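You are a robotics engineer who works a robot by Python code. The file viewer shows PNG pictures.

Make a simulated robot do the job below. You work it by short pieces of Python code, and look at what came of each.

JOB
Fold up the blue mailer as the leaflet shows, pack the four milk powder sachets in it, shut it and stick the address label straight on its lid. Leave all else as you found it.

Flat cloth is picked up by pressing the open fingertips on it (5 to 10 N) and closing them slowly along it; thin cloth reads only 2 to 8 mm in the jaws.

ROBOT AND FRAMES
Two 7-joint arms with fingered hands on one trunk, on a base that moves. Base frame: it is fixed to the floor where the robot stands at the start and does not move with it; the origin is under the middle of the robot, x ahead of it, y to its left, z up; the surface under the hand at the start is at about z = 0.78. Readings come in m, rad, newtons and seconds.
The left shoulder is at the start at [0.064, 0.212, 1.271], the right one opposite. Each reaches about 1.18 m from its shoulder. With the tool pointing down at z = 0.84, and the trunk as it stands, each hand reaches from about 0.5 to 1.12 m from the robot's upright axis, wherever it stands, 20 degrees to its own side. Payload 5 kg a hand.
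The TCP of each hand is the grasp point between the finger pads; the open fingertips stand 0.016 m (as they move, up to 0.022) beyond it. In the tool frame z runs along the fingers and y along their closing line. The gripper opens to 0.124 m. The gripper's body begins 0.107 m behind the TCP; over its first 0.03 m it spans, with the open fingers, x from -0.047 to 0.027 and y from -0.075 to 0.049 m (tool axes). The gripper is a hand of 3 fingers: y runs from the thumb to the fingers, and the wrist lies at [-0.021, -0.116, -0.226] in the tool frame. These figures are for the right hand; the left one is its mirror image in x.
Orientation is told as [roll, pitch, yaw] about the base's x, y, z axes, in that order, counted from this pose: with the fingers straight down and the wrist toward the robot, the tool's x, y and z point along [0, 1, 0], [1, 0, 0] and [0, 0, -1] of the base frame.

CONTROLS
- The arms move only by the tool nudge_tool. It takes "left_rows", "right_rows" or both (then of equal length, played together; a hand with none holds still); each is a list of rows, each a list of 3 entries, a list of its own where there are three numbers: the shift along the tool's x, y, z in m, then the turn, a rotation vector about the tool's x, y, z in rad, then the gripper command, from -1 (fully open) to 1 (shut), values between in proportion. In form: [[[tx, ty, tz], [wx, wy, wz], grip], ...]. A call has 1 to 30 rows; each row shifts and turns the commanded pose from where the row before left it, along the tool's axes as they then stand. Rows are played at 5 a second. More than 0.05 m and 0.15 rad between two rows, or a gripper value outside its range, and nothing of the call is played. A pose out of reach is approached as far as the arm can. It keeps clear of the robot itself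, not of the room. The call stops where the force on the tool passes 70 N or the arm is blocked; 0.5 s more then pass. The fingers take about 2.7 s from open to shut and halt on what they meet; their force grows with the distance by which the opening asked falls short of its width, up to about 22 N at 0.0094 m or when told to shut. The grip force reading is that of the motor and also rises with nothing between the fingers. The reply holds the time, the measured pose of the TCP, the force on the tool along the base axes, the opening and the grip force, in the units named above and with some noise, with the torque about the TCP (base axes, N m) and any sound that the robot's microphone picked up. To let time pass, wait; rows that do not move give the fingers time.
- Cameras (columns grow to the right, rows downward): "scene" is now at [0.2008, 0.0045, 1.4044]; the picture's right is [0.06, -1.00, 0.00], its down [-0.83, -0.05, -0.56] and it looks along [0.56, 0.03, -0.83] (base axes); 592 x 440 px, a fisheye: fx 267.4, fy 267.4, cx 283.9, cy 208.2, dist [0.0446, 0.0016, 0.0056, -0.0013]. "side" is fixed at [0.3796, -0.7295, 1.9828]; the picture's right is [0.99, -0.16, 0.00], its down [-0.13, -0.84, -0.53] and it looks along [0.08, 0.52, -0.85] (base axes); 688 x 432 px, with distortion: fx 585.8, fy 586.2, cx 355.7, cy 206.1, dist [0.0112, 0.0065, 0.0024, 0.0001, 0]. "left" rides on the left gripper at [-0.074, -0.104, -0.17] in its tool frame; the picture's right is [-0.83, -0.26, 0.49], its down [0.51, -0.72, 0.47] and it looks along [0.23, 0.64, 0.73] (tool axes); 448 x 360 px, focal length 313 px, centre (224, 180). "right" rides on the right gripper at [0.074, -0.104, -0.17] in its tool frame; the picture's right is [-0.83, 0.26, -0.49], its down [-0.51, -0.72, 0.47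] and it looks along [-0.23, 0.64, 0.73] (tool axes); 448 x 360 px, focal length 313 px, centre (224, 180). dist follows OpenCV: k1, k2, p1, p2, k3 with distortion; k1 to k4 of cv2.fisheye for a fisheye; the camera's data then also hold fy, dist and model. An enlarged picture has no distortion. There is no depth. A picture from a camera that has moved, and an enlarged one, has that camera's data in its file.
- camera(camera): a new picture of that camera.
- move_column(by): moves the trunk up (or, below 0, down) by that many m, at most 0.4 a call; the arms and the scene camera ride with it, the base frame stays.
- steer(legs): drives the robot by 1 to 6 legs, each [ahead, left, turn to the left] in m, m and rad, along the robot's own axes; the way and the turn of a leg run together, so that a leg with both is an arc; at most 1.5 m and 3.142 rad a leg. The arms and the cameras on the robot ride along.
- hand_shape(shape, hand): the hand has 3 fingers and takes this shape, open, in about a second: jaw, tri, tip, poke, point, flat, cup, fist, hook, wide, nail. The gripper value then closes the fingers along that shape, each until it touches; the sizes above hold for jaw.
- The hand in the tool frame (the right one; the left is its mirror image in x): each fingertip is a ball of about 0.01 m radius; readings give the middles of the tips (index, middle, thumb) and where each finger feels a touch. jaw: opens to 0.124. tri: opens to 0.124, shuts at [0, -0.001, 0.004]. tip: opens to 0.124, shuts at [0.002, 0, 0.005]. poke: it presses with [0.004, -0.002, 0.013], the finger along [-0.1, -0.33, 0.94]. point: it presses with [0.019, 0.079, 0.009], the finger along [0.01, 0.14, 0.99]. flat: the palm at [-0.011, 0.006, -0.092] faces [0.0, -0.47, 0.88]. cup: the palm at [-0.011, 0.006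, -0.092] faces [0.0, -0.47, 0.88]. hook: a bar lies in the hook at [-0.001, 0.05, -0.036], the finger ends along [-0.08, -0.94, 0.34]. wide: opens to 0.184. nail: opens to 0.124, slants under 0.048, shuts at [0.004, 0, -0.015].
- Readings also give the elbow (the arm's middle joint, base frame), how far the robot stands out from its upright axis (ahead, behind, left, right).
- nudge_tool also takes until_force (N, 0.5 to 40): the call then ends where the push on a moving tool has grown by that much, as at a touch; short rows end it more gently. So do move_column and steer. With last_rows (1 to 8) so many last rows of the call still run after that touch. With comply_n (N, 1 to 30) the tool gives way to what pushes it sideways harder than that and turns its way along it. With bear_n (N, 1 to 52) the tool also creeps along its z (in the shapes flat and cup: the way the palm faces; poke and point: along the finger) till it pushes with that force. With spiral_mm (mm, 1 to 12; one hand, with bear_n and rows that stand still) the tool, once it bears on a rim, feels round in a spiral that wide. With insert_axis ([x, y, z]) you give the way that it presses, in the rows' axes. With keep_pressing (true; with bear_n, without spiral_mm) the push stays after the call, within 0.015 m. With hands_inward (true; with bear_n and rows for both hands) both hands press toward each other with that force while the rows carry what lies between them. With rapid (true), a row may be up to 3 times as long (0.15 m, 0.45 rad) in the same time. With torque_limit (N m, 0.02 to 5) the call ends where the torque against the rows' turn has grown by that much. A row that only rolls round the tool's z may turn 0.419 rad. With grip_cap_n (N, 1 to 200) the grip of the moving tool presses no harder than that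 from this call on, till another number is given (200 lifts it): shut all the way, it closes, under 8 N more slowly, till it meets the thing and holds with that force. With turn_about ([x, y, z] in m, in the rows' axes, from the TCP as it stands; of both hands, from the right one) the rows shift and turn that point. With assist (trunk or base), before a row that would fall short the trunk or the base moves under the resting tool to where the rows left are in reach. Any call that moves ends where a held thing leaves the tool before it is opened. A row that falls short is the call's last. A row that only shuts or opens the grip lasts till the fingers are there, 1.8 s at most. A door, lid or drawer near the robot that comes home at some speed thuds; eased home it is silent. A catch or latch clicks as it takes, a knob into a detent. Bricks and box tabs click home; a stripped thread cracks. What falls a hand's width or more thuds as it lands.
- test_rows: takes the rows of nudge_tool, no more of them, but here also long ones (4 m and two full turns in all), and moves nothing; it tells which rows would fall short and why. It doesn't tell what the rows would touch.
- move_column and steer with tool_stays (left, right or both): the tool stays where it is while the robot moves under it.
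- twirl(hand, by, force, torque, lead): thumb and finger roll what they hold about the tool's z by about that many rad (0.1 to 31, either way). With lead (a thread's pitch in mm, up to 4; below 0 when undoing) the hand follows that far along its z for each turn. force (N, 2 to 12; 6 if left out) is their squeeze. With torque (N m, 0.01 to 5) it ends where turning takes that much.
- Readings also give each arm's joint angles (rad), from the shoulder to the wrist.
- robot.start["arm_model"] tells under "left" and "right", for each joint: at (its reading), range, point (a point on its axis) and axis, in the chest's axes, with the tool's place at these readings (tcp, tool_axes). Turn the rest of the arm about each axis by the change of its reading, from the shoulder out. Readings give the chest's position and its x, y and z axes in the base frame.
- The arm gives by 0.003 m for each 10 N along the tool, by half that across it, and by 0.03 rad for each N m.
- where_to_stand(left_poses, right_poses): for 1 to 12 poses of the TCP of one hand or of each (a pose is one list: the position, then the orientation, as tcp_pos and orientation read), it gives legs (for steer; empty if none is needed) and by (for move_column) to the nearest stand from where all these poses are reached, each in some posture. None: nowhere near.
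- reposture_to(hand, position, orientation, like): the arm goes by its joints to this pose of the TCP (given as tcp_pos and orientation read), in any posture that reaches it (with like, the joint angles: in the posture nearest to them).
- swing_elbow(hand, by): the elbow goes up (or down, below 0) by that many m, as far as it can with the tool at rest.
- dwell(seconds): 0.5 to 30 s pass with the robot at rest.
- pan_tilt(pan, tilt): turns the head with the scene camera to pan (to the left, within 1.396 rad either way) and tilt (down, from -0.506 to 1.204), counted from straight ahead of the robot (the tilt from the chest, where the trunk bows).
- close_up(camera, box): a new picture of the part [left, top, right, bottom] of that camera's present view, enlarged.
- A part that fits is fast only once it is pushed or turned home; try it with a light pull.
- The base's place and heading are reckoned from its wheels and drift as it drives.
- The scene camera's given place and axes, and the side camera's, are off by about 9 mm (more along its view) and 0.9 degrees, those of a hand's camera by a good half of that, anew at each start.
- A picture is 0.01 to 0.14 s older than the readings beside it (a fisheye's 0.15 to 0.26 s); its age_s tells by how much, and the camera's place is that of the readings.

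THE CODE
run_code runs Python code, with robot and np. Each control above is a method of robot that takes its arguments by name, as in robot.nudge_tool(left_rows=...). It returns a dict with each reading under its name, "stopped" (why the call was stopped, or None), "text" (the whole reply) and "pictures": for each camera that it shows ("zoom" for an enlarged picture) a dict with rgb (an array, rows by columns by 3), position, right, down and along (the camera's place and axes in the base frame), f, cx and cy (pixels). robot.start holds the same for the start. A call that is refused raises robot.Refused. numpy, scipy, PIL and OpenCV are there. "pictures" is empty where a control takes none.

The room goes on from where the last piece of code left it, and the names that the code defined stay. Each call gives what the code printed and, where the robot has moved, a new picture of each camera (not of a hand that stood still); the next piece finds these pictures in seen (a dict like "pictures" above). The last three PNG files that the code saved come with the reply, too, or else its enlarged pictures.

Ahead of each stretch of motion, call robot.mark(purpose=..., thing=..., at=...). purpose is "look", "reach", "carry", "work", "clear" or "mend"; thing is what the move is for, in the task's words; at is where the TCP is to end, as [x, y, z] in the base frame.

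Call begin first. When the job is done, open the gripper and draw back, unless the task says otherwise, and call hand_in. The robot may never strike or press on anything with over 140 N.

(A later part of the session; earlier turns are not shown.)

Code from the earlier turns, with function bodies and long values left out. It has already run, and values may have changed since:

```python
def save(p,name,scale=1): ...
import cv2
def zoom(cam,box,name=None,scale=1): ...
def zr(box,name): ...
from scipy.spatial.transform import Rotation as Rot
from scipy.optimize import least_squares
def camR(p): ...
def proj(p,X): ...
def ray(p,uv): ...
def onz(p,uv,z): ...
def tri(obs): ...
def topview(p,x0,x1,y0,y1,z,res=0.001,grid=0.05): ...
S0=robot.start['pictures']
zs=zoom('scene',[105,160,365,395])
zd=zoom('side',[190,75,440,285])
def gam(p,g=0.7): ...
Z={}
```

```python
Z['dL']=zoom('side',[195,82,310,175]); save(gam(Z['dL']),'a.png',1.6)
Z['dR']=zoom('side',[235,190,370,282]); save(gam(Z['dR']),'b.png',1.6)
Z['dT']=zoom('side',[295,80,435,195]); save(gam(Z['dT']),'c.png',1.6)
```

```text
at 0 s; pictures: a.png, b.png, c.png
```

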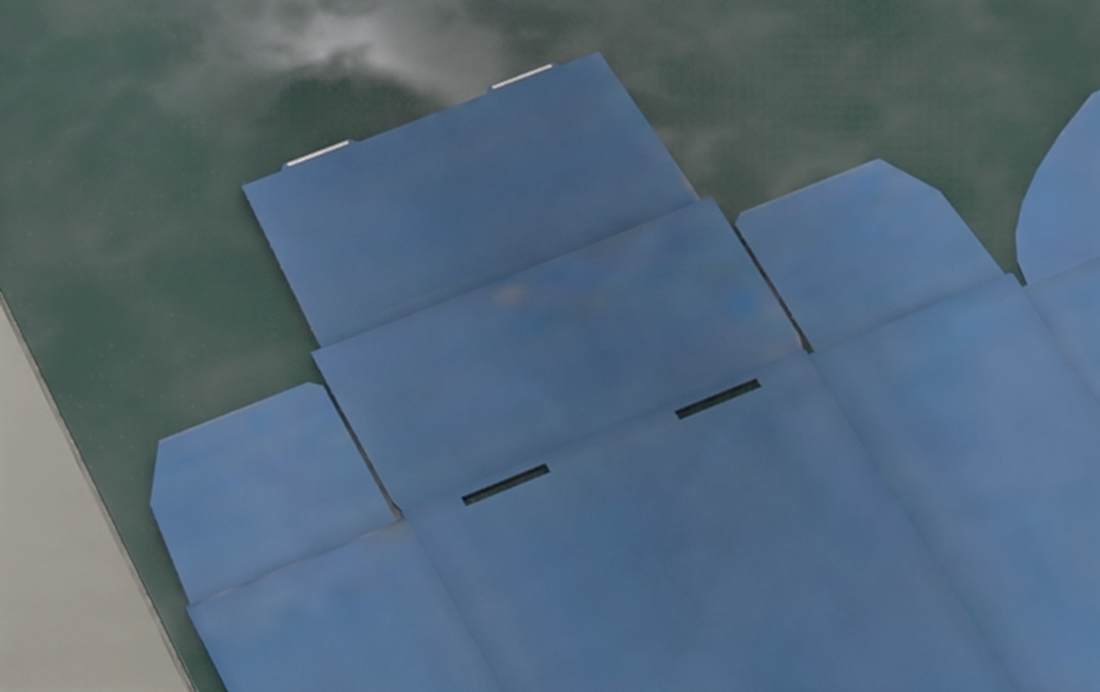

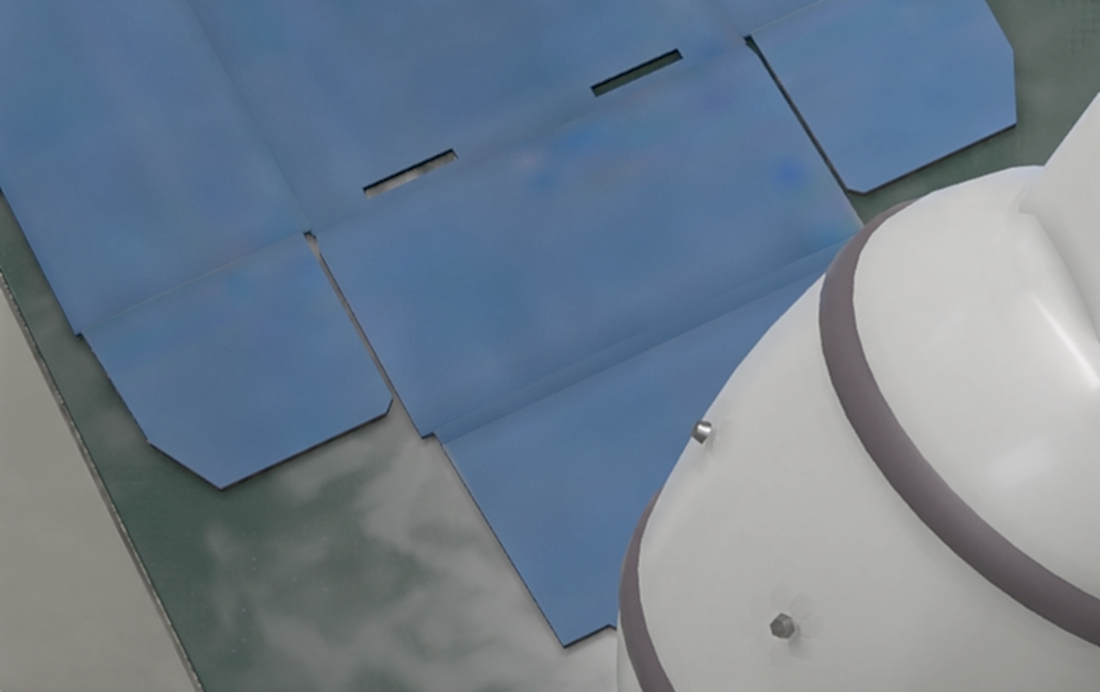

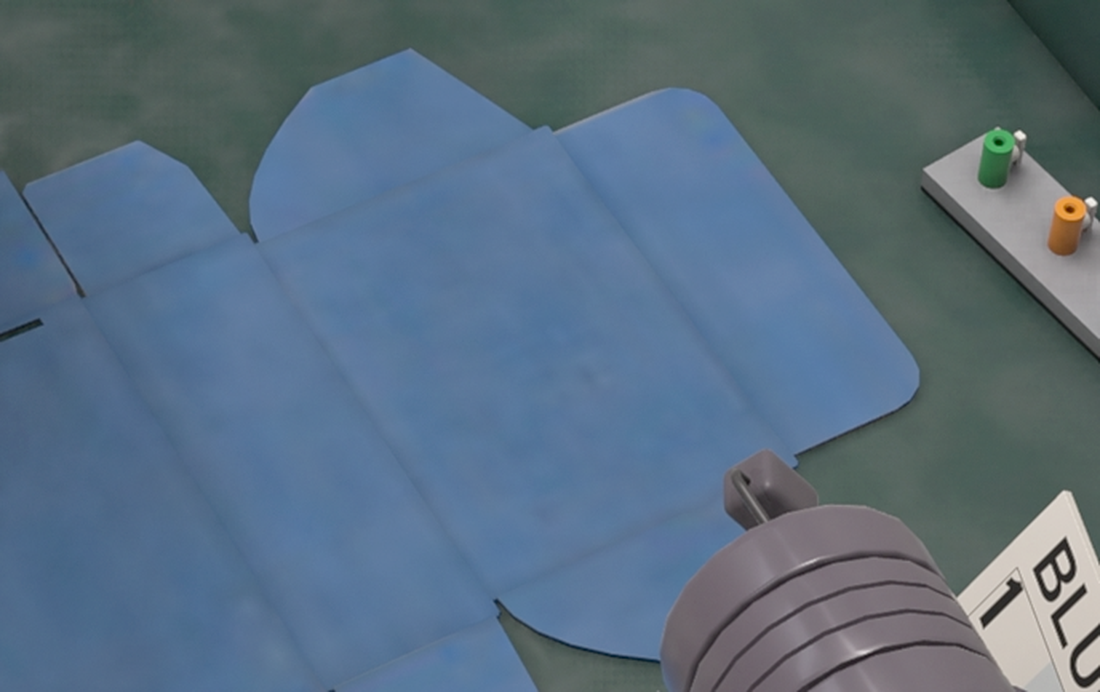

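```python
C={ # name: (scenezoom, px, sidezoom, px)
'L_in_back':('sL',(236,213),'dL',(598,52)),'L_in_front':('sL',(193,635),'dL',(243,186)),
'L_out_back':('sL',(467,131),'dL',(712,197)),'L_out_front':('sL',(456,575),'dL',(312,352)),
'slLb1':('sL',(690,122),'dL',(756,379)),'slLb2':('sL',(706,199),'dL',(680,419)),
'slLf1':('sL',(701,334),'dL',(546,464)),'slLf2':('sL',(720,424),'dL',(466,505)),
'eFL1':('sL',(492,778),'dL',(159,441)),'eFL2':('sL',(573,797),'dL',(151,505)),'eFL3':('sL',(495,577),'dL',(308,382)),'fwL':('sL',(724,764),'dL',(188,608)),
'baseFL':('sL',(706,496),'dL',(402,518)),
'slRb1':('sR',(175,250),'dR',(678,49)),'slRb2':('sR',(210,332),'dR',(596,97)),
'slRf1':('sR',(236,478),'dR',(452,149)),'slRf2':('sR',(276,574),'dR',(368,198)),
'eFR1':('sR',(588,781),'dR',(221,488)),'eFR2':('sR',(527,853),'dR',(149,441)),'eFR3':('sR',(523,592),'dR',(388,412)),'fwR':('sR',(379,927),'dR',(76,333)),
'R_out_front':('sR',(553,561),'dR',(422,436)),'R_in_front':('sR',(787,461),'dR',(564,645)),'baseFR':('sR',(302,643),'dR',(305,234)),
'eBR1':('sR',(361,123),'dR',(864,192)),
'dL1':('sT',(69,432),'dT',(411,48)),'dL2':('sT',(69,531),'dT',(311,88)),'lidFL':('sT',(227,338),'dT',(548,127)),'lidFR':('sT',(683,234),'dT',(797,464)),
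'lidBR':('sT',(752,486),'dT',(496,600)),'lidBL':('sT',(244,618),'dT',(256,242)),'eBL1':('sT',(47,714),'dT',(139,141)),'eBL2':('sT',(110,669),'dT',(186,165)),
'baseBL':('sT',(234,808),'dT',(83,296)),'baseBR':('sT',(815,647),'dT',(331,691)),
'tuckL':('sT',(262,211),'dT',(708,99)),'tuckR':('sT',(610,133),'dT',(917,368)),
'rackc':('sT',(432,92),'dT',(921,190)),
}
def adj(p,d):  # d: 3 shift + 3 rotvec in camera axes
    q=dict(p); R=camR(p); q['position']=p['position']+R@d[:3]; R2=R@Rot.from_rotvec(d[3:]).as_matrix()
    q['right'],q['down'],q['along']=R2[:,0],R2[:,1],R2[:,2]; return q
names=list(C)
def pts(d):
    out={}
    for n,(a,u,b,v) in C.items():
        out[n]=tri([(adj(Z[a],d[:6]),np.array(u)/1.6),(adj(Z[b],d[6:]),np.array(v)/1.6)])
    return out
basepts=[n for n in names if n.startswith('sl') or n.startswith('base')]
def res(d):
    o=pts(d); r=[]
    for n in names:
        a,u,b,v=C[n]
        r+=list((proj(adj(Z[a],d[:6]),o[n][0])-np.array(u)/1.6)/(1 if 'tuck' not in n else 5))+list((proj(adj(Z[b],d[6:]),o[n][0])-np.array(v)/1.6)/(1 if 'tuck' not in n else 5))
    zb=np.array([o[n][0][2] for n in basepts]); r+=list((zb-zb.mean())/0.0005); r.append((zb.mean()-0.783)/0.004)
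    r+=list(d/np.array([.005,.005,.008,.009,.009,.009]*2)); return np.array(r)
s=least_squares(res,np.zeros(12),loss='soft_l1'); D=s.x; print(D)
P=pts(D)
c0=np.mean([P[n][0] for n in names if n.startswith('sl')],0)
v=(P['slLb1'][0]+P['slLb2'][0]+P['slLf1'][0]+P['slLf2'][0])-(P['slRb1'][0]+P['slRb2'][0]+P['slRf1'][0]+P['slRf2'][0])
yaw0=np.arctan2(-v[0],v[1]); print('centre',c0,'yaw',yaw0,np.degrees(yaw0))
Rb=Rot.from_euler('z',yaw0).as_matrix()
for n in names: print('%12s'%n,P[n][0],'box',np.round(Rb.T@(P[n][0]-c0)*1000,1),'err %.1f'%(P[n][1][0]*1000))
```

```text
[-0.0008  0.0018  0.0026 -0.0053  0.0044 -0.0002  0.001   0.0004 -0.0012  0.0035  0.0068 -0.0041]
centre [0.3359 0.1413 0.7842] yaw 0.34402530954370786 19.71119828253618
   L_in_back [0.3058 0.4334 0.7837] box [ 70.2 285.1  -0.5] err 0.3
  L_in_front [0.1738 0.3866 0.7838] box [-69.9 285.6  -0.4] err 0.1
  L_out_back [0.3415 0.3567 0.7828] box [ 77.8 200.9  -1.4] err 0.2
 L_out_front [0.1955 0.3049 0.7836] box [-77.  201.4  -0.6] err 0.2
       slLb1 [0.3496 0.2688 0.784 ] box [ 55.9 115.4  -0.2] err 0.2
       slLb2 [0.3214 0.2542 0.7844] box [ 24.4 111.2   0.3] err 0.3
       slLf1 [0.2741 0.2427 0.7832] box [-24.  116.3  -1. ] err 0.2
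       slLf2 [0.2456 0.2267 0.7857] box [-56.2 110.8   1.5] err 0.2
        eFL1 [0.1419 0.272  0.7847] box [-138.6  188.5    0.5] err 0.0
        eFL2 [0.1385 0.2445 0.7842] box [-151.   163.8   -0. ] err 0.0
        eFL3 [0.1948 0.2898 0.786 ] box [-82.7 187.4   1.8] err 0.8
         fwL [0.1497 0.1989 0.7832] box [-155.9  117.    -1. ] err 0.2
      baseFL [0.2234 0.226  0.7837] box [-77.4 117.7  -0.5] err 0.2
       slRb1 [0.4264 0.0553 0.7837] box [  56.1 -111.5   -0.5] err 0.1
       slRb2 [0.398  0.0407 0.7841] box [  24.5 -115.6   -0. ] err 0.1
       slRf1 [0.3504 0.0284 0.7839] box [ -24.5 -111.2   -0.2] err 0.2
       slRf2 [0.322  0.0138 0.7844] box [ -56.1 -115.4    0.2] err 0.1
        eFR1 [ 0.2688 -0.0829  0.7853] box [-138.8 -188.4    1.1] err 0.0
        eFR2 [ 0.2486 -0.0642  0.7871] box [-151.5 -164.     2.9] err 0.2
        eFR3 [ 0.3211 -0.0643  0.7847] box [ -83.3 -188.5    0.5] err 0.3
         fwR [ 0.2281 -0.0215  0.7848] box [-156.5 -116.9    0.7] err 0.1
 R_out_front [ 0.3308 -0.074   0.7845] box [ -77.5 -201.     0.3] err 0.1
  R_in_front [ 0.366  -0.1512  0.7852] box [ -70.4 -285.5    1. ] err 0.0
      baseFR [0.3018 0.0043 0.7837] box [ -78.4 -117.5   -0.4] err 0.5
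        eBR1 [ 0.4779 -0.008   0.7841] box [  83.3 -188.4   -0. ] err 0.0
         dL1 [0.533  0.4034 0.7823] box [273.9 180.3  -1.9] err 0.1
         dL2 [0.4843 0.3859 0.7823] box [222.2 180.2  -1.9] err 0.1
       lidFL [0.5877 0.3474 0.7812] box [306.6 109.1  -3. ] err 0.2
       lidFR [0.6598 0.1408 0.7837] box [ 304.7 -109.7   -0.5] err 0.2
       lidBR [0.5226 0.0912 0.7837] box [ 158.8 -110.2   -0.4] err 0.0
       lidBL [0.4481 0.2974 0.7839] box [158.3 109.1  -0.3] err 0.1
        eBL1 [0.4033 0.3662 0.7817] box [139.3 189.   -2.5] err 0.1
        eBL2 [0.4224 0.3453 0.7854] box [150.2 162.8   1.2] err 0.3
      baseBL [0.3695 0.2782 0.7839] box [ 77.8 117.6  -0.3] err 0.2
      baseBR [0.449  0.0566 0.7841] box [  77.9 -117.8   -0.1] err 0.2
       tuckL [0.6624 0.3519 0.7825] box [378.4  88.1  -1.7] err 0.1
       tuckR [0.7233 0.187  0.781 ] box [380.1 -87.6  -3.2] err 1.0
       rackc [0.7474 0.286  0.7801] box [436.1  -2.5  -4.1] err 0.3
at 0 s; pictures: none, as the robot has not moved
```

```python
a=zoom('scene',[95,100,175,215]); save(gam(a,0.6),'a.png',1.6)
a=zoom('side',[300,0,390,60]); save(gam(a,0.6),'b.png',1.5)
a=zoom('left',[110,90,290,360]); save(gam(a,0.6),'c.png',2)
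```

```text
at 0 s; pictures: a.png, b.png, c.png
```

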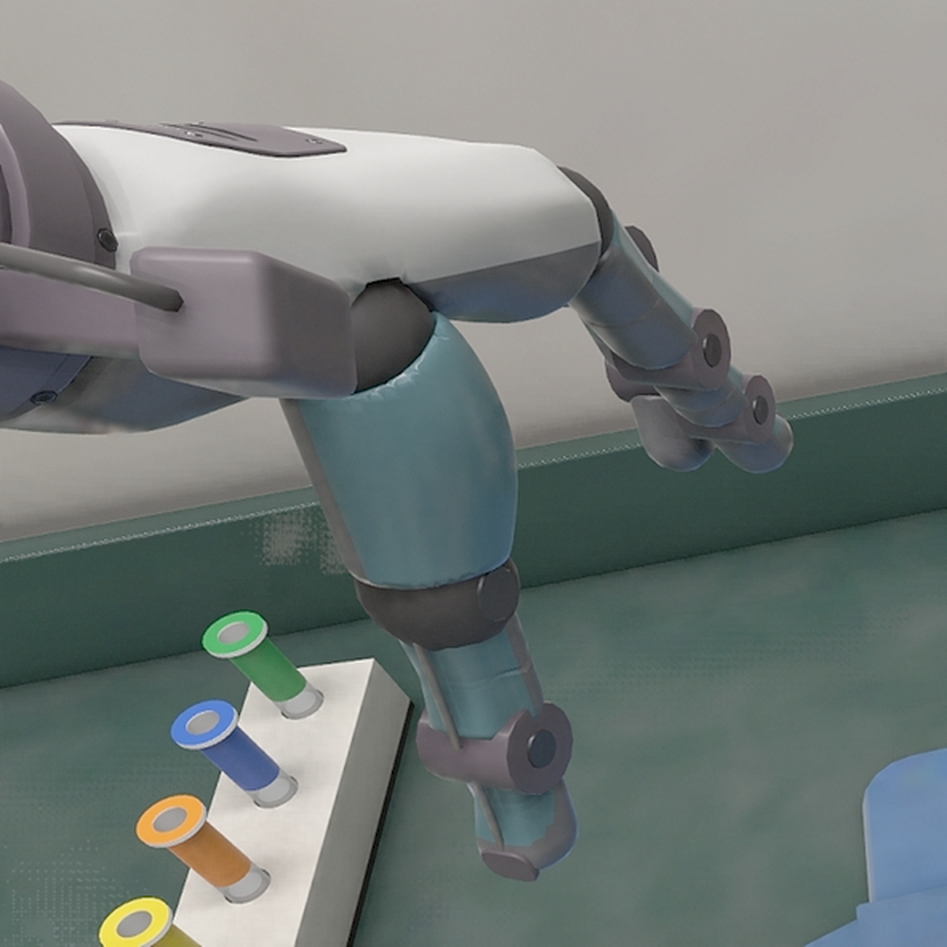

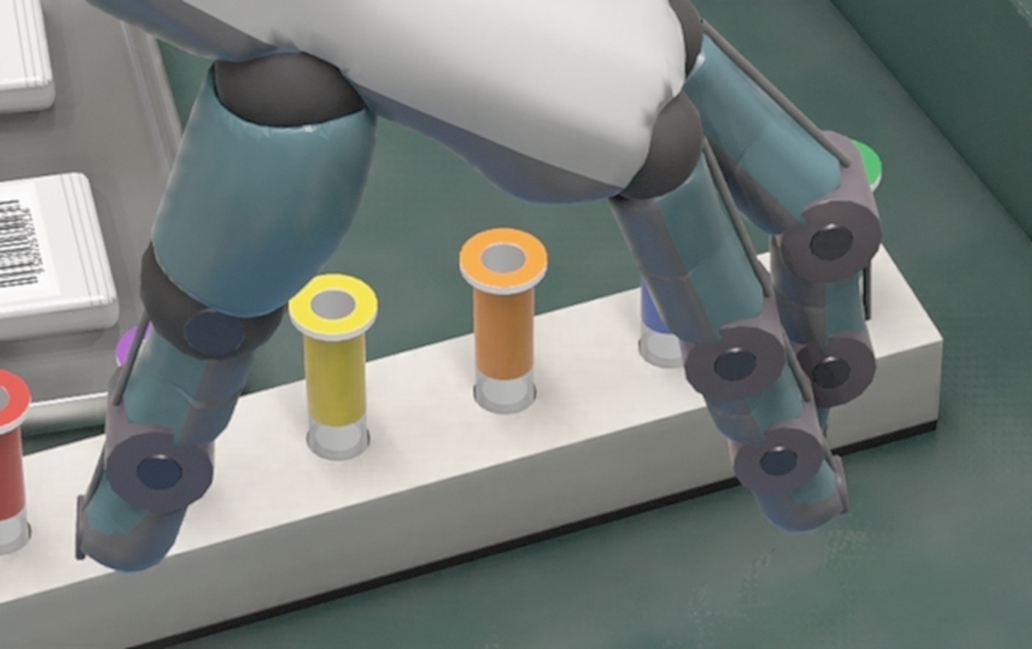

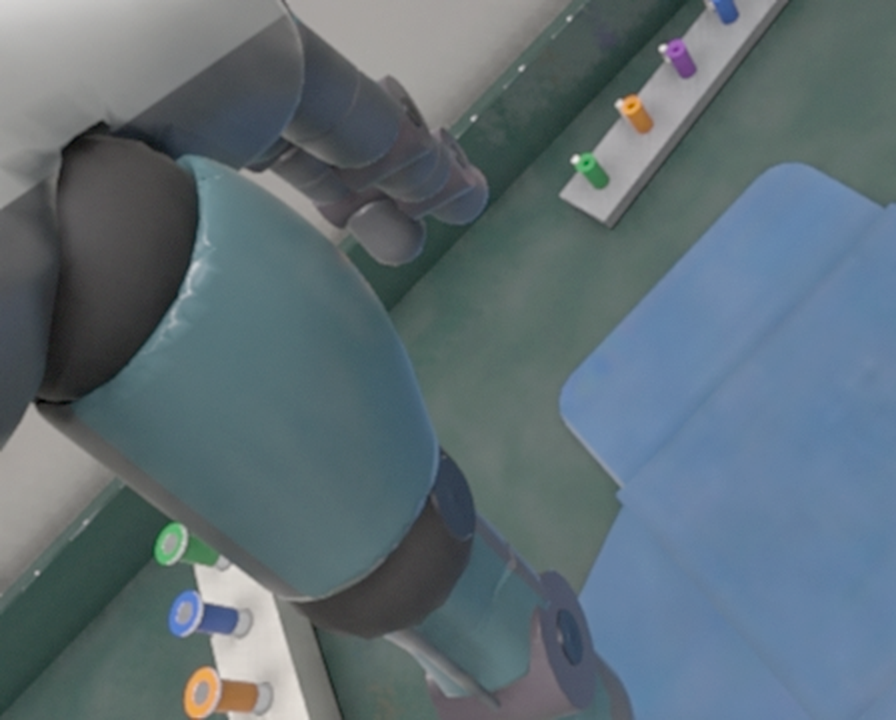

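```python
def zs_(box): return adj(zoom('scene',box),D[:6])
def zd_(box): return adj(zoom('side',box),D[6:])
A=zs_([300,95,430,245]); B=zd_([375,145,570,430]); 
save(gam(A),'a.png',1.6); save(gam(B),'b.png',1.6)
B2=zd_([420,140,565,270]); save(gam(B2),'c.png',1.6)
```

```text
at 0 s; pictures: a.png, b.png, c.png
```

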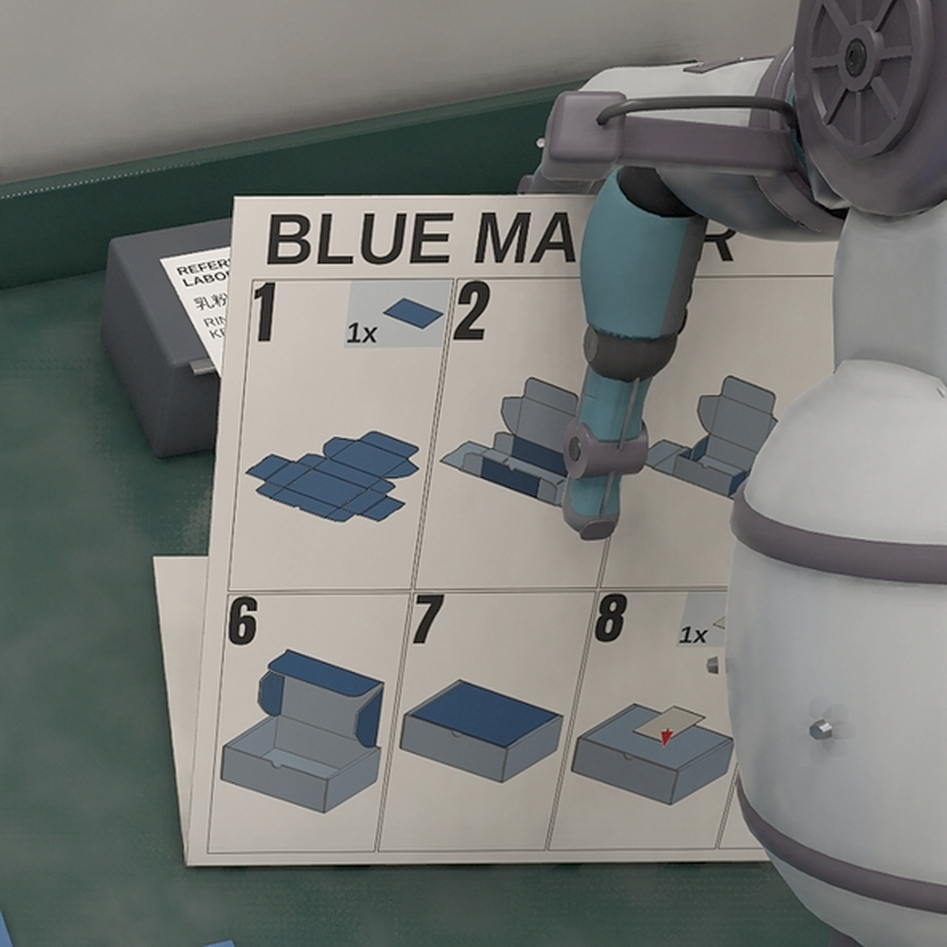

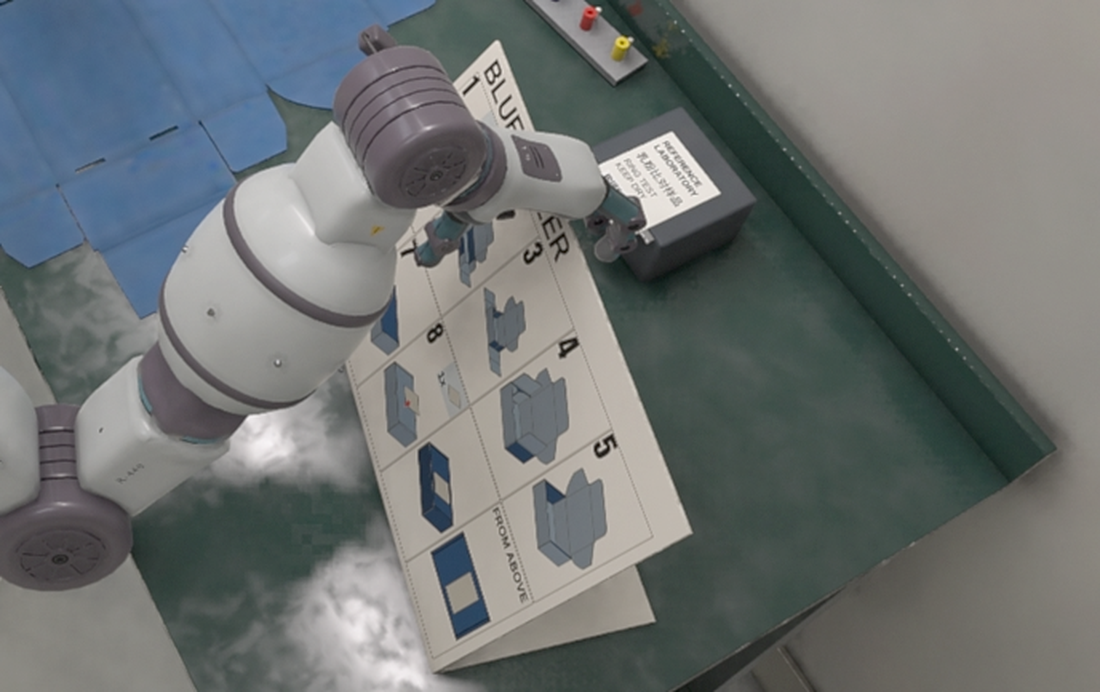

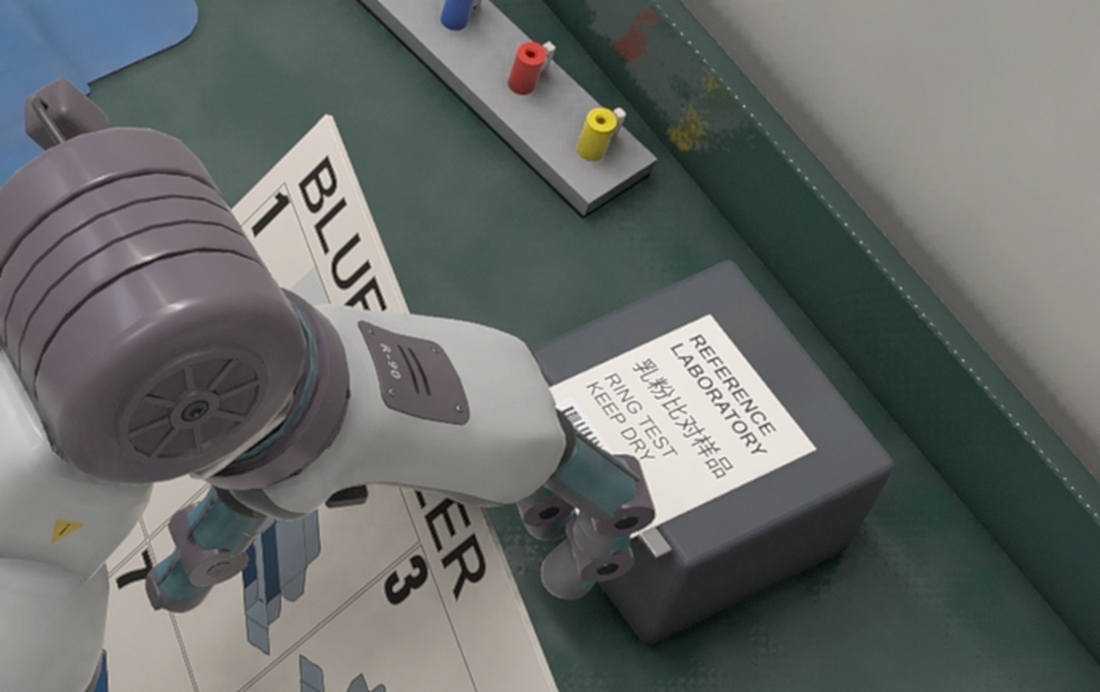

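```python
def bx(X): return np.round(Rb.T@(np.asarray(X)-c0),4)
k=1.6
X,e=tri([(A,np.array((233,196))/k),(B2,np.array((330,115))/k)]); print('leaflet top-left',X,bx(X),e); zt=X[2]
X=onz(B,np.array((692,533))/k,zt); print('leaflet top-right',X,bx(X))
for n,p,uv in [('leaf botL',A,(188,865)),('leaf foot backL',A,(153,557)),('leaf botR',B,(438,671)),('leaf foot backR',B,(655,623)),('disp bottom FL',A,(160,456)),('disp bottom FR',B2,(650,643)),('disp bottom BR',B2,(843,552))]:
    X=onz(p,np.array(uv)/k,0.782); print(n,X,bx(X))
X,e=tri([(A,np.array((160,258))/k),(B2,np.array((710,315))/k)]); print('label back-left',X,bx(X),e); zl=X[2]
X,e=tri([(A,np.array((110,238))/k),(B2,np.array((732,260))/k)]); print('disp back-left',X,bx(X),e)
for n,p,uv in [('label BR',B2,(816,450)),('label R edge',B2,(632,537)),('label L edge',B2,(552,386)),('disp top FR',B2,(683,567)),('disp top BR',B2,(893,466)),('bar R',B2,(660,557)),('bar L',A,(193,372))]:
    X=onz(p,np.array(uv)/k,zl); print(n,X,bx(X))
# hand check of calibration
def Rtool(o): return Rot.from_euler('xyz',o).as_matrix()@np.array([[0,1,0],[1,0,0],[0,0,-1.]])
st=robot.start
Rr=Rtool(st['right_orientation']); tips=np.array(st['right_tcp_pos'])+np.array(st['right_fingertips'])@Rr.T
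print(tips); print(proj(A,tips)*k); print(proj(B2,tips)*k)
```

```text
leaflet top-left [ 0.686  -0.0732  1.0445] [ 0.2572 -0.3199  0.2603] [0.00016238184434325082, 0.00016238184434325668]
leaflet top-right [ 0.7141 -0.4894  1.0445] [ 0.1433 -0.7213  0.2603]
leaf botL [ 0.538 -0.086  0.782] [ 0.1135 -0.2822 -0.0022]
leaf foot backL [ 0.7278 -0.0725  0.782 ] [ 0.2967 -0.3335 -0.0022]
leaf botR [ 0.5685 -0.4984  0.782 ] [ 0.0032 -0.6807 -0.0022]
leaf foot backR [ 0.7536 -0.4893  0.782 ] [ 0.1805 -0.7345 -0.0022]
disp bottom FL [ 0.8037 -0.0778  0.782 ] [ 0.3665 -0.364  -0.0022]
disp bottom FR [ 0.8386 -0.1852  0.782 ] [ 0.3631 -0.477  -0.0022]
disp bottom BR [ 0.9356 -0.1554  0.782 ] [ 0.4645 -0.4815 -0.0022]
label back-left [ 0.8829 -0.0708  0.8571] [ 0.4433 -0.3842  0.073 ] [0.0003970828019692454, 0.000397082801969555]
disp back-left [ 0.9025 -0.043   0.8541] [ 0.4713 -0.3646  0.0699] [0.0003590056298745907, 0.0003590056298745666]
label BR [ 0.9058 -0.1429  0.8571] [ 0.4406 -0.4598  0.073 ]
label R edge [ 0.8172 -0.1712  0.8571] [ 0.3477 -0.4565  0.073 ]
label L edge [ 0.8051 -0.0955  0.8571] [ 0.3618 -0.3811  0.073 ]
disp top FR [ 0.8337 -0.1879  0.8571] [ 0.3576 -0.4778  0.073 ]
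disp top BR [ 0.9351 -0.1554  0.8571] [ 0.464  -0.4814  0.073 ]
bar R [ 0.8258 -0.182   0.8571] [ 0.3521 -0.4695  0.073 ]
bar L [ 0.7925 -0.0863  0.8571] [ 0.353  -0.3682  0.073 ]
[[ 0.7532 -0.205   0.9665]
 [ 0.7534 -0.2289  0.9658]
 [ 0.6095 -0.213   0.9679]]
[[493.0853 260.8407]
 [546.1397 263.9614]
 [567.2083 498.0153]]
[[560.3265 497.2504]
 [578.6092 553.6087]
 [190.6211 566.5227]]
at 0 s; pictures: none, as the robot has not moved
```

```python
AM=robot.start['arm_model']
R0=np.array([[0,1,0],[1,0,0],[0,0,-1.]])
def chest(st): return np.array(st['chest position']),np.array(st['chest axes']).T
def fk(hand,q,ch):
    m=AM[hand]; R=np.eye(3); t=np.zeros(3); pts=[]; axs=[]
    for i in range(7):
        p=np.array(m['point'][i]); a=np.array(m['axis'][i]); a=a/np.linalg.norm(a)
        pts.append(R@p+t); axs.append(R@a)
        Ri=Rot.from_rotvec(a*(q[i]-m['at'][i])).as_matrix()
        t=R@(p-Ri@p)+t; R=R@Ri
    cp,cR=ch
    tcp=cp+cR@(R@np.array(m['tcp'])+t); Rt=cR@R@np.array(m['tool_axes']).T
    return tcp,Rt,np.array(pts)@cR.T+cp,np.array(axs)@cR.T
ch0=chest(st)
for h in ('left','right'):
    a=fk(h,st[h+'_joint angles'],ch0); print(a[0],st[h+'_tcp_pos'],a[2][3],st[h+'_elbow']); print(a[1])
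def ik(hand,p,R,q0,ch,iters=60,w=0.0):
    rg=np.array(AM[hand]['range']); q=np.array(q0,float)
    for _ in range(iters):
        t,Rt,pts,axs=fk(hand,q,ch)
        e=np.r_[p-t,0.3*Rot.from_matrix(R@Rt.T).as_rotvec()]
        if np.linalg.norm(e)<2e-4: break
        J=np.vstack([np.cross(axs,t-pts).T,0.3*axs.T])
        free=np.ones(7,bool)
        for _2 in range(3):
            Jf=J*free; dq=Jf.T@np.linalg.solve(Jf@Jf.T+1e-4*np.eye(6),e)
            bad=((q<=rg[:,0]+0.021)&(dq<0))|((q>=rg[:,1]-0.021)&(dq>0))
            if not (bad&free).any(): break
            free&=~bad
        dq*=min(1,0.4/max(np.abs(dq).max(),1e-9)); q=np.clip(q+dq,rg[:,0]+0.02,rg[:,1]-0.02)
    return q,np.linalg.norm(e)
def Rh(yaw=0,pitch=0,roll=0):
    # degrees; yaw about up, pitch>0: fingers tip forward (thumb side goes down), roll about the heading
    return Rot.from_euler('ZXY',[yaw,roll,-pitch],degrees=True).as_matrix()@R0
rng=np.random.default_rng(0)
def best(hand,p,R,ch,n=12):
    rg=np.array(AM[hand]['range']); out=[]
    for i in range(n):
        q0=np.array(AM['right']['at'])+rng.normal(0,0.5,7)*(i>0)
        q,e=ik(hand,p,R,np.clip(q0,rg[:,0],rg[:,1]),ch)
        if e<1e-3: out.append((np.min(np.minimum(q-rg[:,0],rg[:,1]-q)),q))
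    if not out: return None
    m,q=max(out,key=lambda x:x[0]); return round(m,2),np.round(q,2),np.round(fk(hand,q,ch)[2][3],2)
tests=[('front',(-.15,-.03,0),Rh(0,10)),('front40',(-.15,-.03,0.03),Rh(0,40)),('frontend',(-.03,0,.07),Rh(0,10)),('tuck',(.37,-.03,0),Rh(0,-10)),('lidtop',(0,0,.29),Rh(0,0)),('side',(0,-.28,0),Rh(90,10)),('roll',(0,-.1,.03),Rh(90,0)),('roll2',(0,-.1,.03),Rh(90,-20)),('hold',(0,-.04,0),Rh(70,0))]
for dist in (0.55,0.62,0.68):
    print('dist',dist)
    for n,p,R in tests: print('  ',n,best('right',np.array(p)+[dist,0,0.79],R,ch0))
```

```text
[0.5197 0.3025 1.0449] [0.5192, 0.3025, 1.0452] [0.1688 0.6148 1.0325] [0.1684, 0.6156, 1.0322]
[[ 0.0009  1.      0.0008]
 [ 1.     -0.0009 -0.0005]
 [-0.0005  0.0008 -1.    ]]
[ 0.6827 -0.212   0.9713] [0.6818, -0.2134, 0.9707] [ 0.2898 -0.3304  0.8648] [0.289, -0.332, 0.8656]
[[ 0.0002  1.      0.0004]
 [ 1.     -0.0001 -0.0001]
 [-0.      0.0004 -1.    ]]
dist 0.55
   front (np.float64(0.04), array([-0.13, -0.08, -0.46,  2.48, -0.51, -1.17,  0.23]), array([-0.16, -0.16,  0.85]))
   front40 (np.float64(0.11), array([-0.46, -0.23, -0.35,  2.4 , -0.65, -0.23,  0.24]), array([-0.27, -0.09,  0.95]))
   frontend (np.float64(0.14), array([ 0.24, -0.21, -0.43,  2.37, -0.47, -1.45,  0.14]), array([ 0.01, -0.1 ,  0.81]))
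   tuck (np.float64(0.63), array([ 1.42,  0.23, -0.99,  1.05,  0.59, -1.25,  0.67]), array([ 0.47, -0.29,  1.03]))
   lidtop (np.float64(0.13), array([ 1.79,  0.59, -1.27,  2.36,  0.91, -1.88,  1.56]), array([ 0.47, -0.45,  1.2 ]))
   side (np.float64(0.69), array([ 0.65,  0.97, -0.42,  1.83,  1.73, -1.26, -1.24]), array([ 0.16, -0.6 ,  1.  ]))
   roll (np.float64(0.5), array([ 1.86,  0.93, -1.92,  2.01, -1.43,  0.64,  2.45]), array([ 0.37, -0.57,  1.22]))
   roll2 (np.float64(0.34), array([ 1.01,  0.61, -0.8 ,  2.02,  1.05, -1.66, -0.57]), array([ 0.31, -0.47,  0.95]))
   hold (np.float64(0.45), array([ 0.61,  0.34, -0.38,  2.06,  0.82, -1.54, -0.56]), array([ 0.18, -0.36,  0.83]))
dist 0.62
   front (np.float64(0.13), array([ 0.  , -0.23, -0.34,  2.38, -0.43, -1.19,  0.06]), array([-0.1 , -0.09,  0.84]))
   front40 (np.float64(0.17), array([-0.19, -0.05, -0.41,  2.35, -0.83, -0.5 ,  0.56]), array([-0.19, -0.17,  0.86]))
   frontend (np.float64(0.28), array([ 0.46, -0.07, -0.44,  2.24, -0.36, -1.52,  0.3 ]), array([ 0.11, -0.16,  0.8 ]))
   tuck (np.float64(0.48), array([ 1.57,  0.08, -1.04,  0.62,  0.71, -1.07,  0.52]), array([ 0.51, -0.22,  1.09]))
   lidtop (np.float64(0.11), array([ 1.63,  0.54, -1.1 ,  2.21,  0.79, -1.89,  1.32]), array([ 0.47, -0.43,  1.13]))
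   side (np.float64(0.73), array([ 0.88,  0.92, -0.59,  1.65,  1.77, -1.28, -1.28]), array([ 0.22, -0.58,  1.01]))
   roll (np.float64(0.69), array([ 1.07,  0.71, -0.81,  1.83,  1.4 , -1.3 , -0.8 ]), array([ 0.31, -0.51,  0.98]))
   roll2 (np.float64(0.61), array([ 1.36,  0.7 , -1.17,  1.84,  1.26, -1.4 , -0.55]), array([ 0.38, -0.49,  1.05]))
   hold (np.float64(0.62), array([ 1.03,  0.66, -0.88,  1.89,  1.09, -1.14, -0.35]), array([ 0.31, -0.48,  0.96]))
dist 0.68
   front (np.float64(0.23), array([ 0.24,  0.01, -0.42,  2.28, -0.36, -1.34,  0.33]), array([ 0.01, -0.2 ,  0.79]))
   front40 (np.float64(0.24), array([-0.07, -0.13, -0.34,  2.28, -0.63, -0.51,  0.35]), array([-0.13, -0.14,  0.84]))
   frontend (np.float64(0.4), array([ 0.65,  0.09, -0.53,  2.11, -0.22, -1.55,  0.5 ]), array([ 0.2 , -0.24,  0.81]))
   tuck None
   lidtop (np.float64(0.32), array([ 1.81,  0.58, -1.29,  2.06,  0.88, -1.69,  1.34]), array([ 0.48, -0.44,  1.21]))
   side (np.float64(0.69), array([ 1.02,  0.85, -0.67,  1.47,  1.78, -1.32, -1.33]), array([ 0.28, -0.55,  1.01]))
   roll (np.float64(0.61), array([ 1.1 ,  0.59, -0.72,  1.66,  1.37, -1.4 , -0.9 ]), array([ 0.34, -0.46,  0.97]))
   roll2 (np.float64(0.54), array([ 1.33,  0.6 , -1.06,  1.67,  1.23, -1.47, -0.68]), array([ 0.4 , -0.45,  1.03]))
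   hold (np.float64(0.78), array([ 1.2 ,  0.66, -1.03,  1.73,  1.21, -1.04, -0.39]), array([ 0.36, -0.48,  1.  ]))
at 0 s; pictures: none, as the robot has not moved
```

```python
from scipy.spatial.transform import Slerp
ST=dict(robot.start); GR={'left':-1.0,'right':-1.0}
def upd(r,show=True):
    for k_,v_ in r.items():
        if k_ not in('pictures',): ST[k_]=v_
    if show:
        extra=[l for l in r['text'].split('\n') if not any(l.startswith(x) for x in ('left_','right_','clock','trunk','robot x','stands','chest','head'))]
        print('t=%.1f'%r['clock'],'stopped:',r['stopped'],extra)
    return r
def pose(h): return np.array(ST[h+'_tcp_pos'],float),Rtool(ST[h+'_orientation'])
def tipsW(h):
    p,R=pose(h); return p+np.array(ST[h+'_fingertips'])@R.T
def g_of(w): return float(np.clip(1-2*w/0.124,-1,1))
def rows_from(start,poses,grips):
    p,R=start; rows=[]
    for (p2,R2),g in zip(poses,grips):
        rows.append([[float(x) for x in R.T@(p2-p)],[float(x) for x in Rot.from_matrix(R.T@R2).as_rotvec()],float(g)]); p,R=p2,R2
    return rows
def sample(start,wps,n=None,step=0.04,astep=0.13,ease=True):
    # wps: list of (p,R); polyline sampled evenly by cost, with soft start and stop
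    P_=[start]+list(wps)
    cost=[max(np.linalg.norm(b[0]-a[0])/step,np.linalg.norm(Rot.from_matrix(a[1].T@b[1]).as_rotvec())/astep,1e-6) for a,b in zip(P_[:-1],P_[1:])]
    cs=np.r_[0,np.cumsum(cost)]
    nmin=max(1,int(np.ceil(cs[-1]+(1 if ease and cs[-1]>2 else 0))))
    n=nmin if n is None else max(n,nmin)
    w=np.ones(n)
    if ease and n>3: w[0]=w[-1]=0.5
    s=np.cumsum(w)/w.sum()*cs[-1]; out=[]
    for x in s:
        i=min(np.searchsorted(cs,x-1e-9)-1,len(cost)-1); i=max(i,0); f=np.clip((x-cs[i])/cost[i],0,1)
        a,b=P_[i],P_[i+1]
        out.append((a[0]+(b[0]-a[0])*f,a[1]@Rot.from_rotvec(f*Rot.from_matrix(a[1].T@b[1]).as_rotvec()).as_matrix()))
    return out
def plan(left=None,right=None,gl=None,gr=None,n=None,**kw):
    W={'left':left,'right':right}; G={'left':gl,'right':gr}
    hs=[h for h in W if W[h] is not None]
    N=max([len(sample(pose(h),W[h],n,**kw)) for h in hs])
    out={}
    for h in hs:
        ps=sample(pose(h),W[h],N,**kw); g=GR[h] if G[h] is None else G[h]
        gs=g if isinstance(g,(list,np.ndarray)) else [g]*N
        out[h+'_rows']=rows_from(pose(h),ps,gs)
    return out
def run(rows,**kw):
    N=len(next(iter(rows.values())))
    for i in range(0,N,30):
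        r=upd(robot.nudge_tool(**{k_:v_[i:i+30] for k_,v_ in rows.items()},**kw))
        for k_,v_ in rows.items(): GR[k_[:-5]]=v_[i:i+30][-1][2]
        if r['stopped']: break
    for k_ in rows: info(k_[:-5])
    return r
def info(h): print(' ',h,'p',np.array(ST[h+'_tcp_pos']),'o',np.round(np.degrees(ST[h+'_orientation']),1),'F',ST[h+'_ft_force'],'T',ST[h+'_wrist_torque'],'w',ST[h+'_width'],'gf',ST[h+'_finger_force'],'elb',ST[h+'_elbow'],'q',ST[h+'_joint angles'])
def test(rows): print(robot.test_rows(**rows)['text'])
p,R=pose('right')
rows=plan(right=[(p+[0,0,0.115],R)])
test(rows)
```

```text
every row is in reach
right fingertips at the last pose, as now bent (base frame): [[0.753, -0.204, 1.082], [0.754, -0.229, 1.081], [0.61, -0.213, 1.084]]
at 0 s; pictures: scene, side
```

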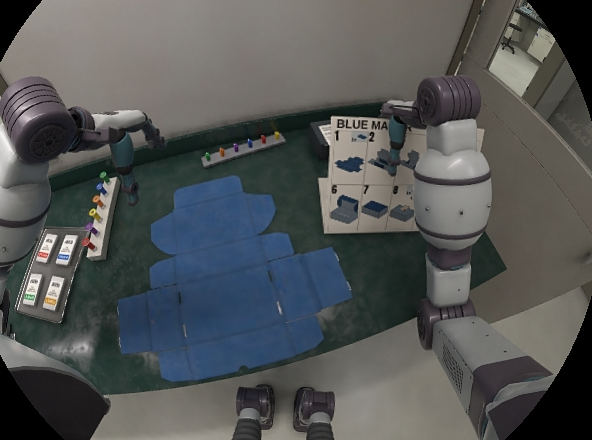

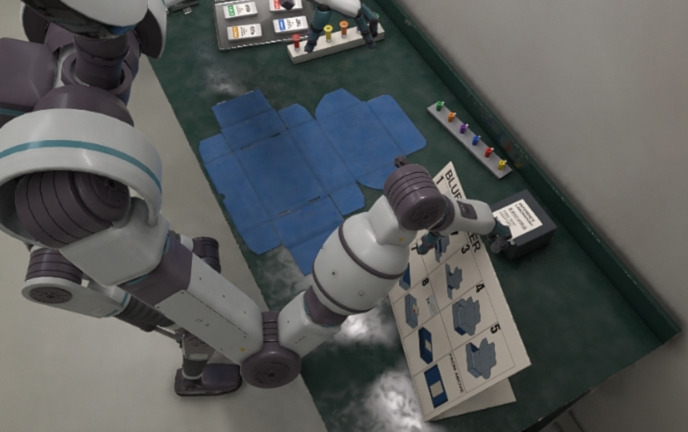

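```python
SACH0=zs_([5,215,105,330]); SACH0d=zd_([205,0,395,75]); RACK0=zs_([70,160,135,270])
robot.mark(purpose='clear',thing='leaflet',at=[float(x) for x in p+[0,0,0.115]])
run(rows)
x,y,hd=ST['robot x, y, heading']
tgt=c0[:2]-0.62*np.array([np.cos(yaw0),np.sin(yaw0)]); th=yaw0-hd
d=Rot.from_euler('z',-hd-th/2).as_matrix()[:2,:2]@(tgt-[x,y])/np.sinc(th/2/np.pi)
print(tgt,d,th)
pr=pose('right')[0]; at=np.r_[tgt,0]+Rot.from_euler('z',th).as_matrix()@(pr-[x,y,0])
robot.mark(purpose='reach',thing='blue mailer',at=[float(v) for v in at])
r=upd(robot.steer(legs=[[float(d[0]),float(d[1]),float(th)]])); print(r['text'])
```

```text
t=1.4 stopped: None ["right joints allow a turn about the tool's z of: [1.92, -3.84]"]
  right p [ 0.6805 -0.2117  1.086 ] o [-0.2  0.  -0.1] F [0.7, -0.1, -0.8] T [0.02, 0.0, -0.01] w 0.1236 gf 0.0 elb [0.3668, -0.4176, 0.9656] q [1.121, 0.469, -0.269, 2.145, 0.517, -2.009, 0.511]
[-0.2477 -0.0678] [-0.2551 -0.0266] 0.34202530954370786
t=3.9 stopped: None []
clock: 3.9
left_tcp_pos: [0.1385, 0.3941, 1.0451]
left_orientation: [0.0, -0.002, 0.357]
left_ft_force: [0.1, -0.4, -0.1]
left_wrist_torque: [-0.02, 0.01, -0.04]
left_width: 0.1238
left_finger_force: 0.1
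left_shape: jaw
left_fingertips: [[-0.0083, 0.0714, 0.0043], [0.0158, 0.0707, 0.0052], [0.0, -0.0714, 0.0017]]
left_joint angles: [0.698, 1.005, -0.056, 2.505, 0.887, -1.73, 0.784]
left_elbow: [-0.3013, 0.5651, 1.0351]
right_tcp_pos: [0.4709, -0.0305, 1.0851]
right_orientation: [0.001, -0.001, 0.359]
right_ft_force: [0.2, 0.4, 0.6]
right_wrist_torque: [0.01, -0.02, 0.0]
right_width: 0.1236
right_finger_force: 0.0
right_shape: jaw
right_fingertips: [[0.0085, 0.0714, 0.0041], [-0.0154, 0.0716, 0.0048], [0.0003, -0.0723, 0.0029]]
right_joint angles: [1.119, 0.469, -0.265, 2.145, 0.518, -2.009, 0.51]
right_elbow: [0.2498, -0.3388, 0.9653]
trunk travel left (down, up): [-0.463, 0.101]
robot x, y, heading: [-0.2445, -0.0713, 0.36]
stands out: [0.778, 0.26, 0.711, 0.506]
chest position: [-0.1994, -0.0534, 1.2794]
chest axes: [[0.8532, 0.3191, -0.4125], [-0.3503, 0.9366, 0.0], [0.3864, 0.1445, 0.9109]]
head pan, tilt: [0.058, 0.979]
at 4 s; pictures: scene, right, left, side, 030_zoom.png, 031_zoom.png, 032_zoom.png
```

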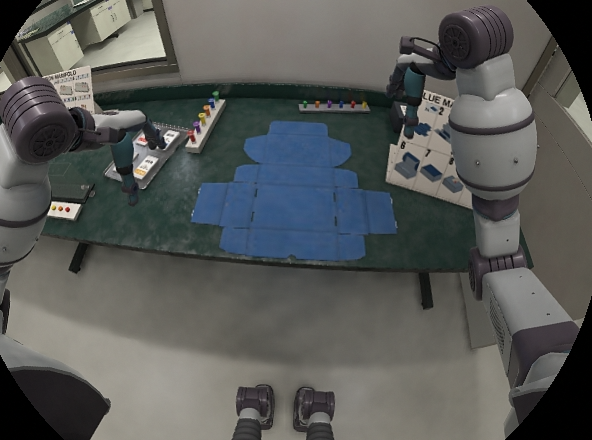

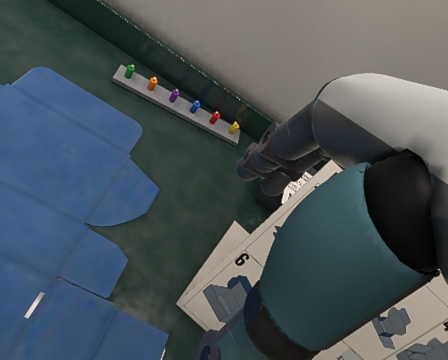

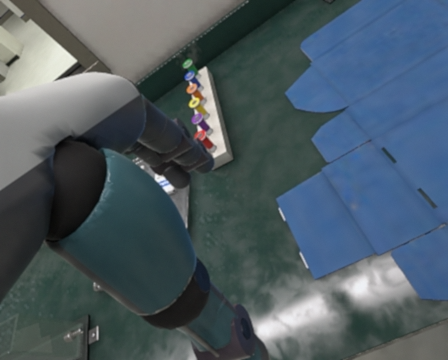

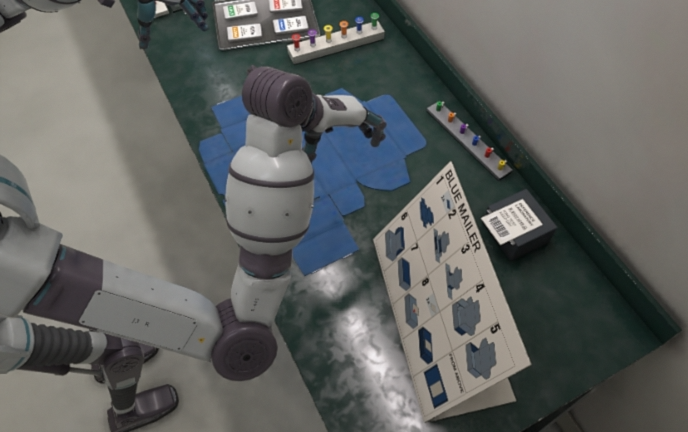

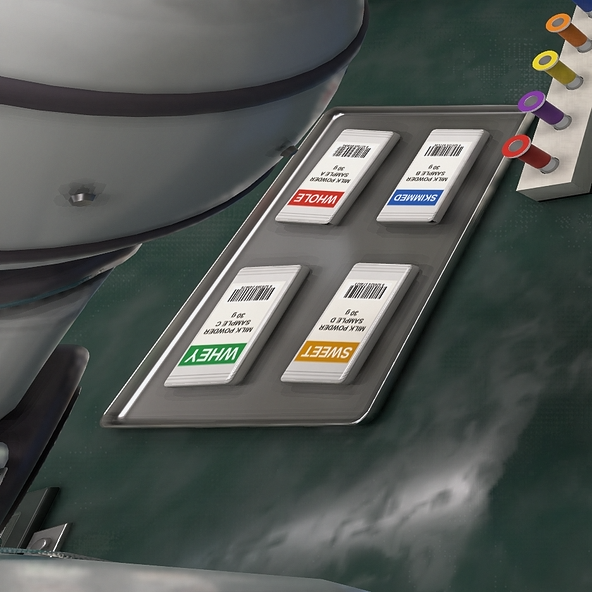

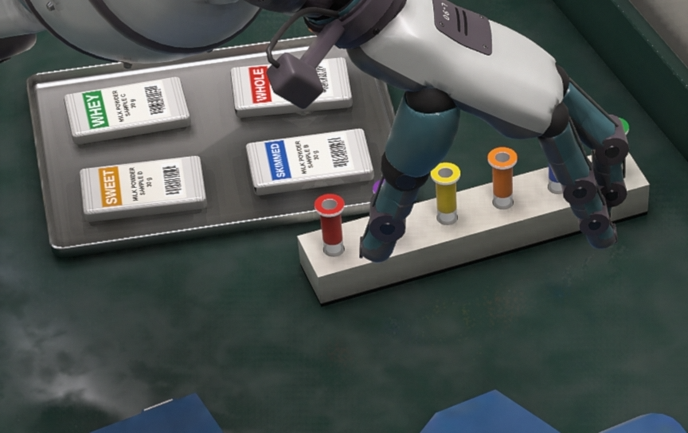

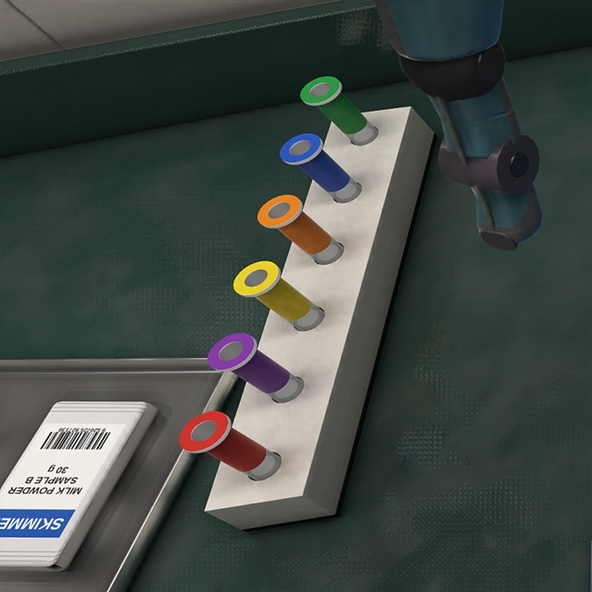

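```python
# blank model (mm), flat coordinates u (away), v (left). panels: name,parent,hinge point,hinge axis (fold + = up), outline
def mir(pts): return [(u,-v) for u,v in pts]
PAN={}
PAN['base']=(None,None,None,[(-78,120),(78,120),(78,-120),(-78,-120)])
PAN['front']=('base',(-78,0),(0,1),[(-78,117),(-156,117),(-156,-117),(-78,-117)])
PAN['back']=('base',(78,0),(0,-1),[(78,117),(158.5,117),(158.5,-117),(78,-117)])
PAN['lid']=('back',(158.5,0),(0,-1),[(158.5,109.5),(305.5,109.5),(305.5,-109.5),(158.5,-109.5)])
PAN['tuck']=('lid',(305.5,0),(0,-1),[(305.5,105),(360,105),(374,100),(380,86),(380,-86),(374,-100),(360,-105),(305.5,-105)])
for s,n in ((1,'L'),(-1,'R')):
    f=(lambda x:x) if s>0 else mir
    PAN['ef'+n]=('front',(0,117*s),(s,0),f([(-80,117),(-80,182),(-83,188.5),(-138.7,188.5),(-151.3,164),(-154,117)]))
    PAN['eb'+n]=('back',(0,117*s),(s,0),f([(80,117),(80,182),(83,188.5),(138.7,188.5),(151.3,164),(154,117)]))
    PAN['out'+n]=('base',(0,120*s),(s,0),f([(-77.5,120),(-77.5,201),(77.5,201),(77.5,120)]))
    PAN['sp'+n]=('out'+n,(0,201*s),(s,0),f([(-71,201),(-71,208),(71,208),(71,201)]))
    PAN['in'+n]=('sp'+n,(0,208*s),(s,0),f([(-70.2,208),(-70.2,285.4),(-54,285.4),(-53,289),(-27,289),(-26,285.4),(26,285.4),(27,289),(53,289),(54,285.4),(70.2,285.4),(70.2,208)]))
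    PAN['du'+n]=('lid',(0,109.5*s),(s,0),f([(160,109.5),(163,122),(171,137),(185,154),(202,168),(222,180.2),(274,180.2),(300,109.5)]))
SLOTS=[[(a*24.4,s*111.2),(a*56,s*111.2),(a*56,s*115.6),(a*24.4,s*115.6)] for a in(1,-1) for s in(1,-1)]
def panT(name,ang):
    par,hp,ax,_=PAN[name]
    if par is None: return np.eye(3),np.zeros(3)
    R,t=panT(par,ang); Ri=Rot.from_rotvec(np.r_[ax,0]*np.radians(ang.get(name,0))).as_matrix(); h=np.r_[hp,0]/1000
    return R@Ri,t+R@(h-Ri@h)
def panP(name,uv,ang,box):
    R,t=panT(name,ang); uv=np.atleast_2d(np.array(uv,float))/1000
    X=np.c_[uv,np.zeros(len(uv))]@R.T+t
    return X@Rot.from_euler('z',box[3]).as_matrix().T+np.array(box[:3])
def overlay(p,ang,box,scale=1.6,g=0.7,extra=None,panels=None):
    im=cv2.resize(gam(p,g),None,fx=scale,fy=scale,interpolation=cv2.INTER_CUBIC)
    polys=[panP(n,PAN[n][3],ang,box) for n in (panels or PAN)]+[panP('base',s_,ang,box) for s_ in SLOTS]
    for X in polys:
        X=np.vstack([X,X[:1]]); X=np.concatenate([np.linspace(a,b,6) for a,b in zip(X[:-1],X[1:])])
        cv2.polylines(im,[np.round(proj(p,X)*scale*16-8).astype(np.int32)],False,(255,255,0),1,cv2.LINE_AA,4)
    if extra is not None:
        for X in extra:
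            c=proj(p,X)*scale; rr=0.01*p['f']*scale/((X-p['position'])@p['along'])
            cv2.circle(im,(int(c[0]),int(c[1])),int(rr),(255,60,60),1,cv2.LINE_AA)
    return im
BOX=np.r_[c0[:2],0.784,yaw0]; ANG={}
S1=zs_([185,110,405,270]); save(overlay(S1,ANG,BOX),'a.png')
HL=robot.camera(camera='left')['pictures']['left']; HR=robot.camera(camera='right')['pictures']['right']
save(overlay(HL,ANG,BOX,2,extra=tipsW('left')),'b.png'); save(overlay(HR,ANG,BOX,2,extra=tipsW('right')),'c.png')
print(robot.camera(camera='side')['pictures']['side']['position'])
```

```text
[ 0.3796 -0.7295  1.9828]
at 4 s; pictures: a.png, b.png, c.png
```

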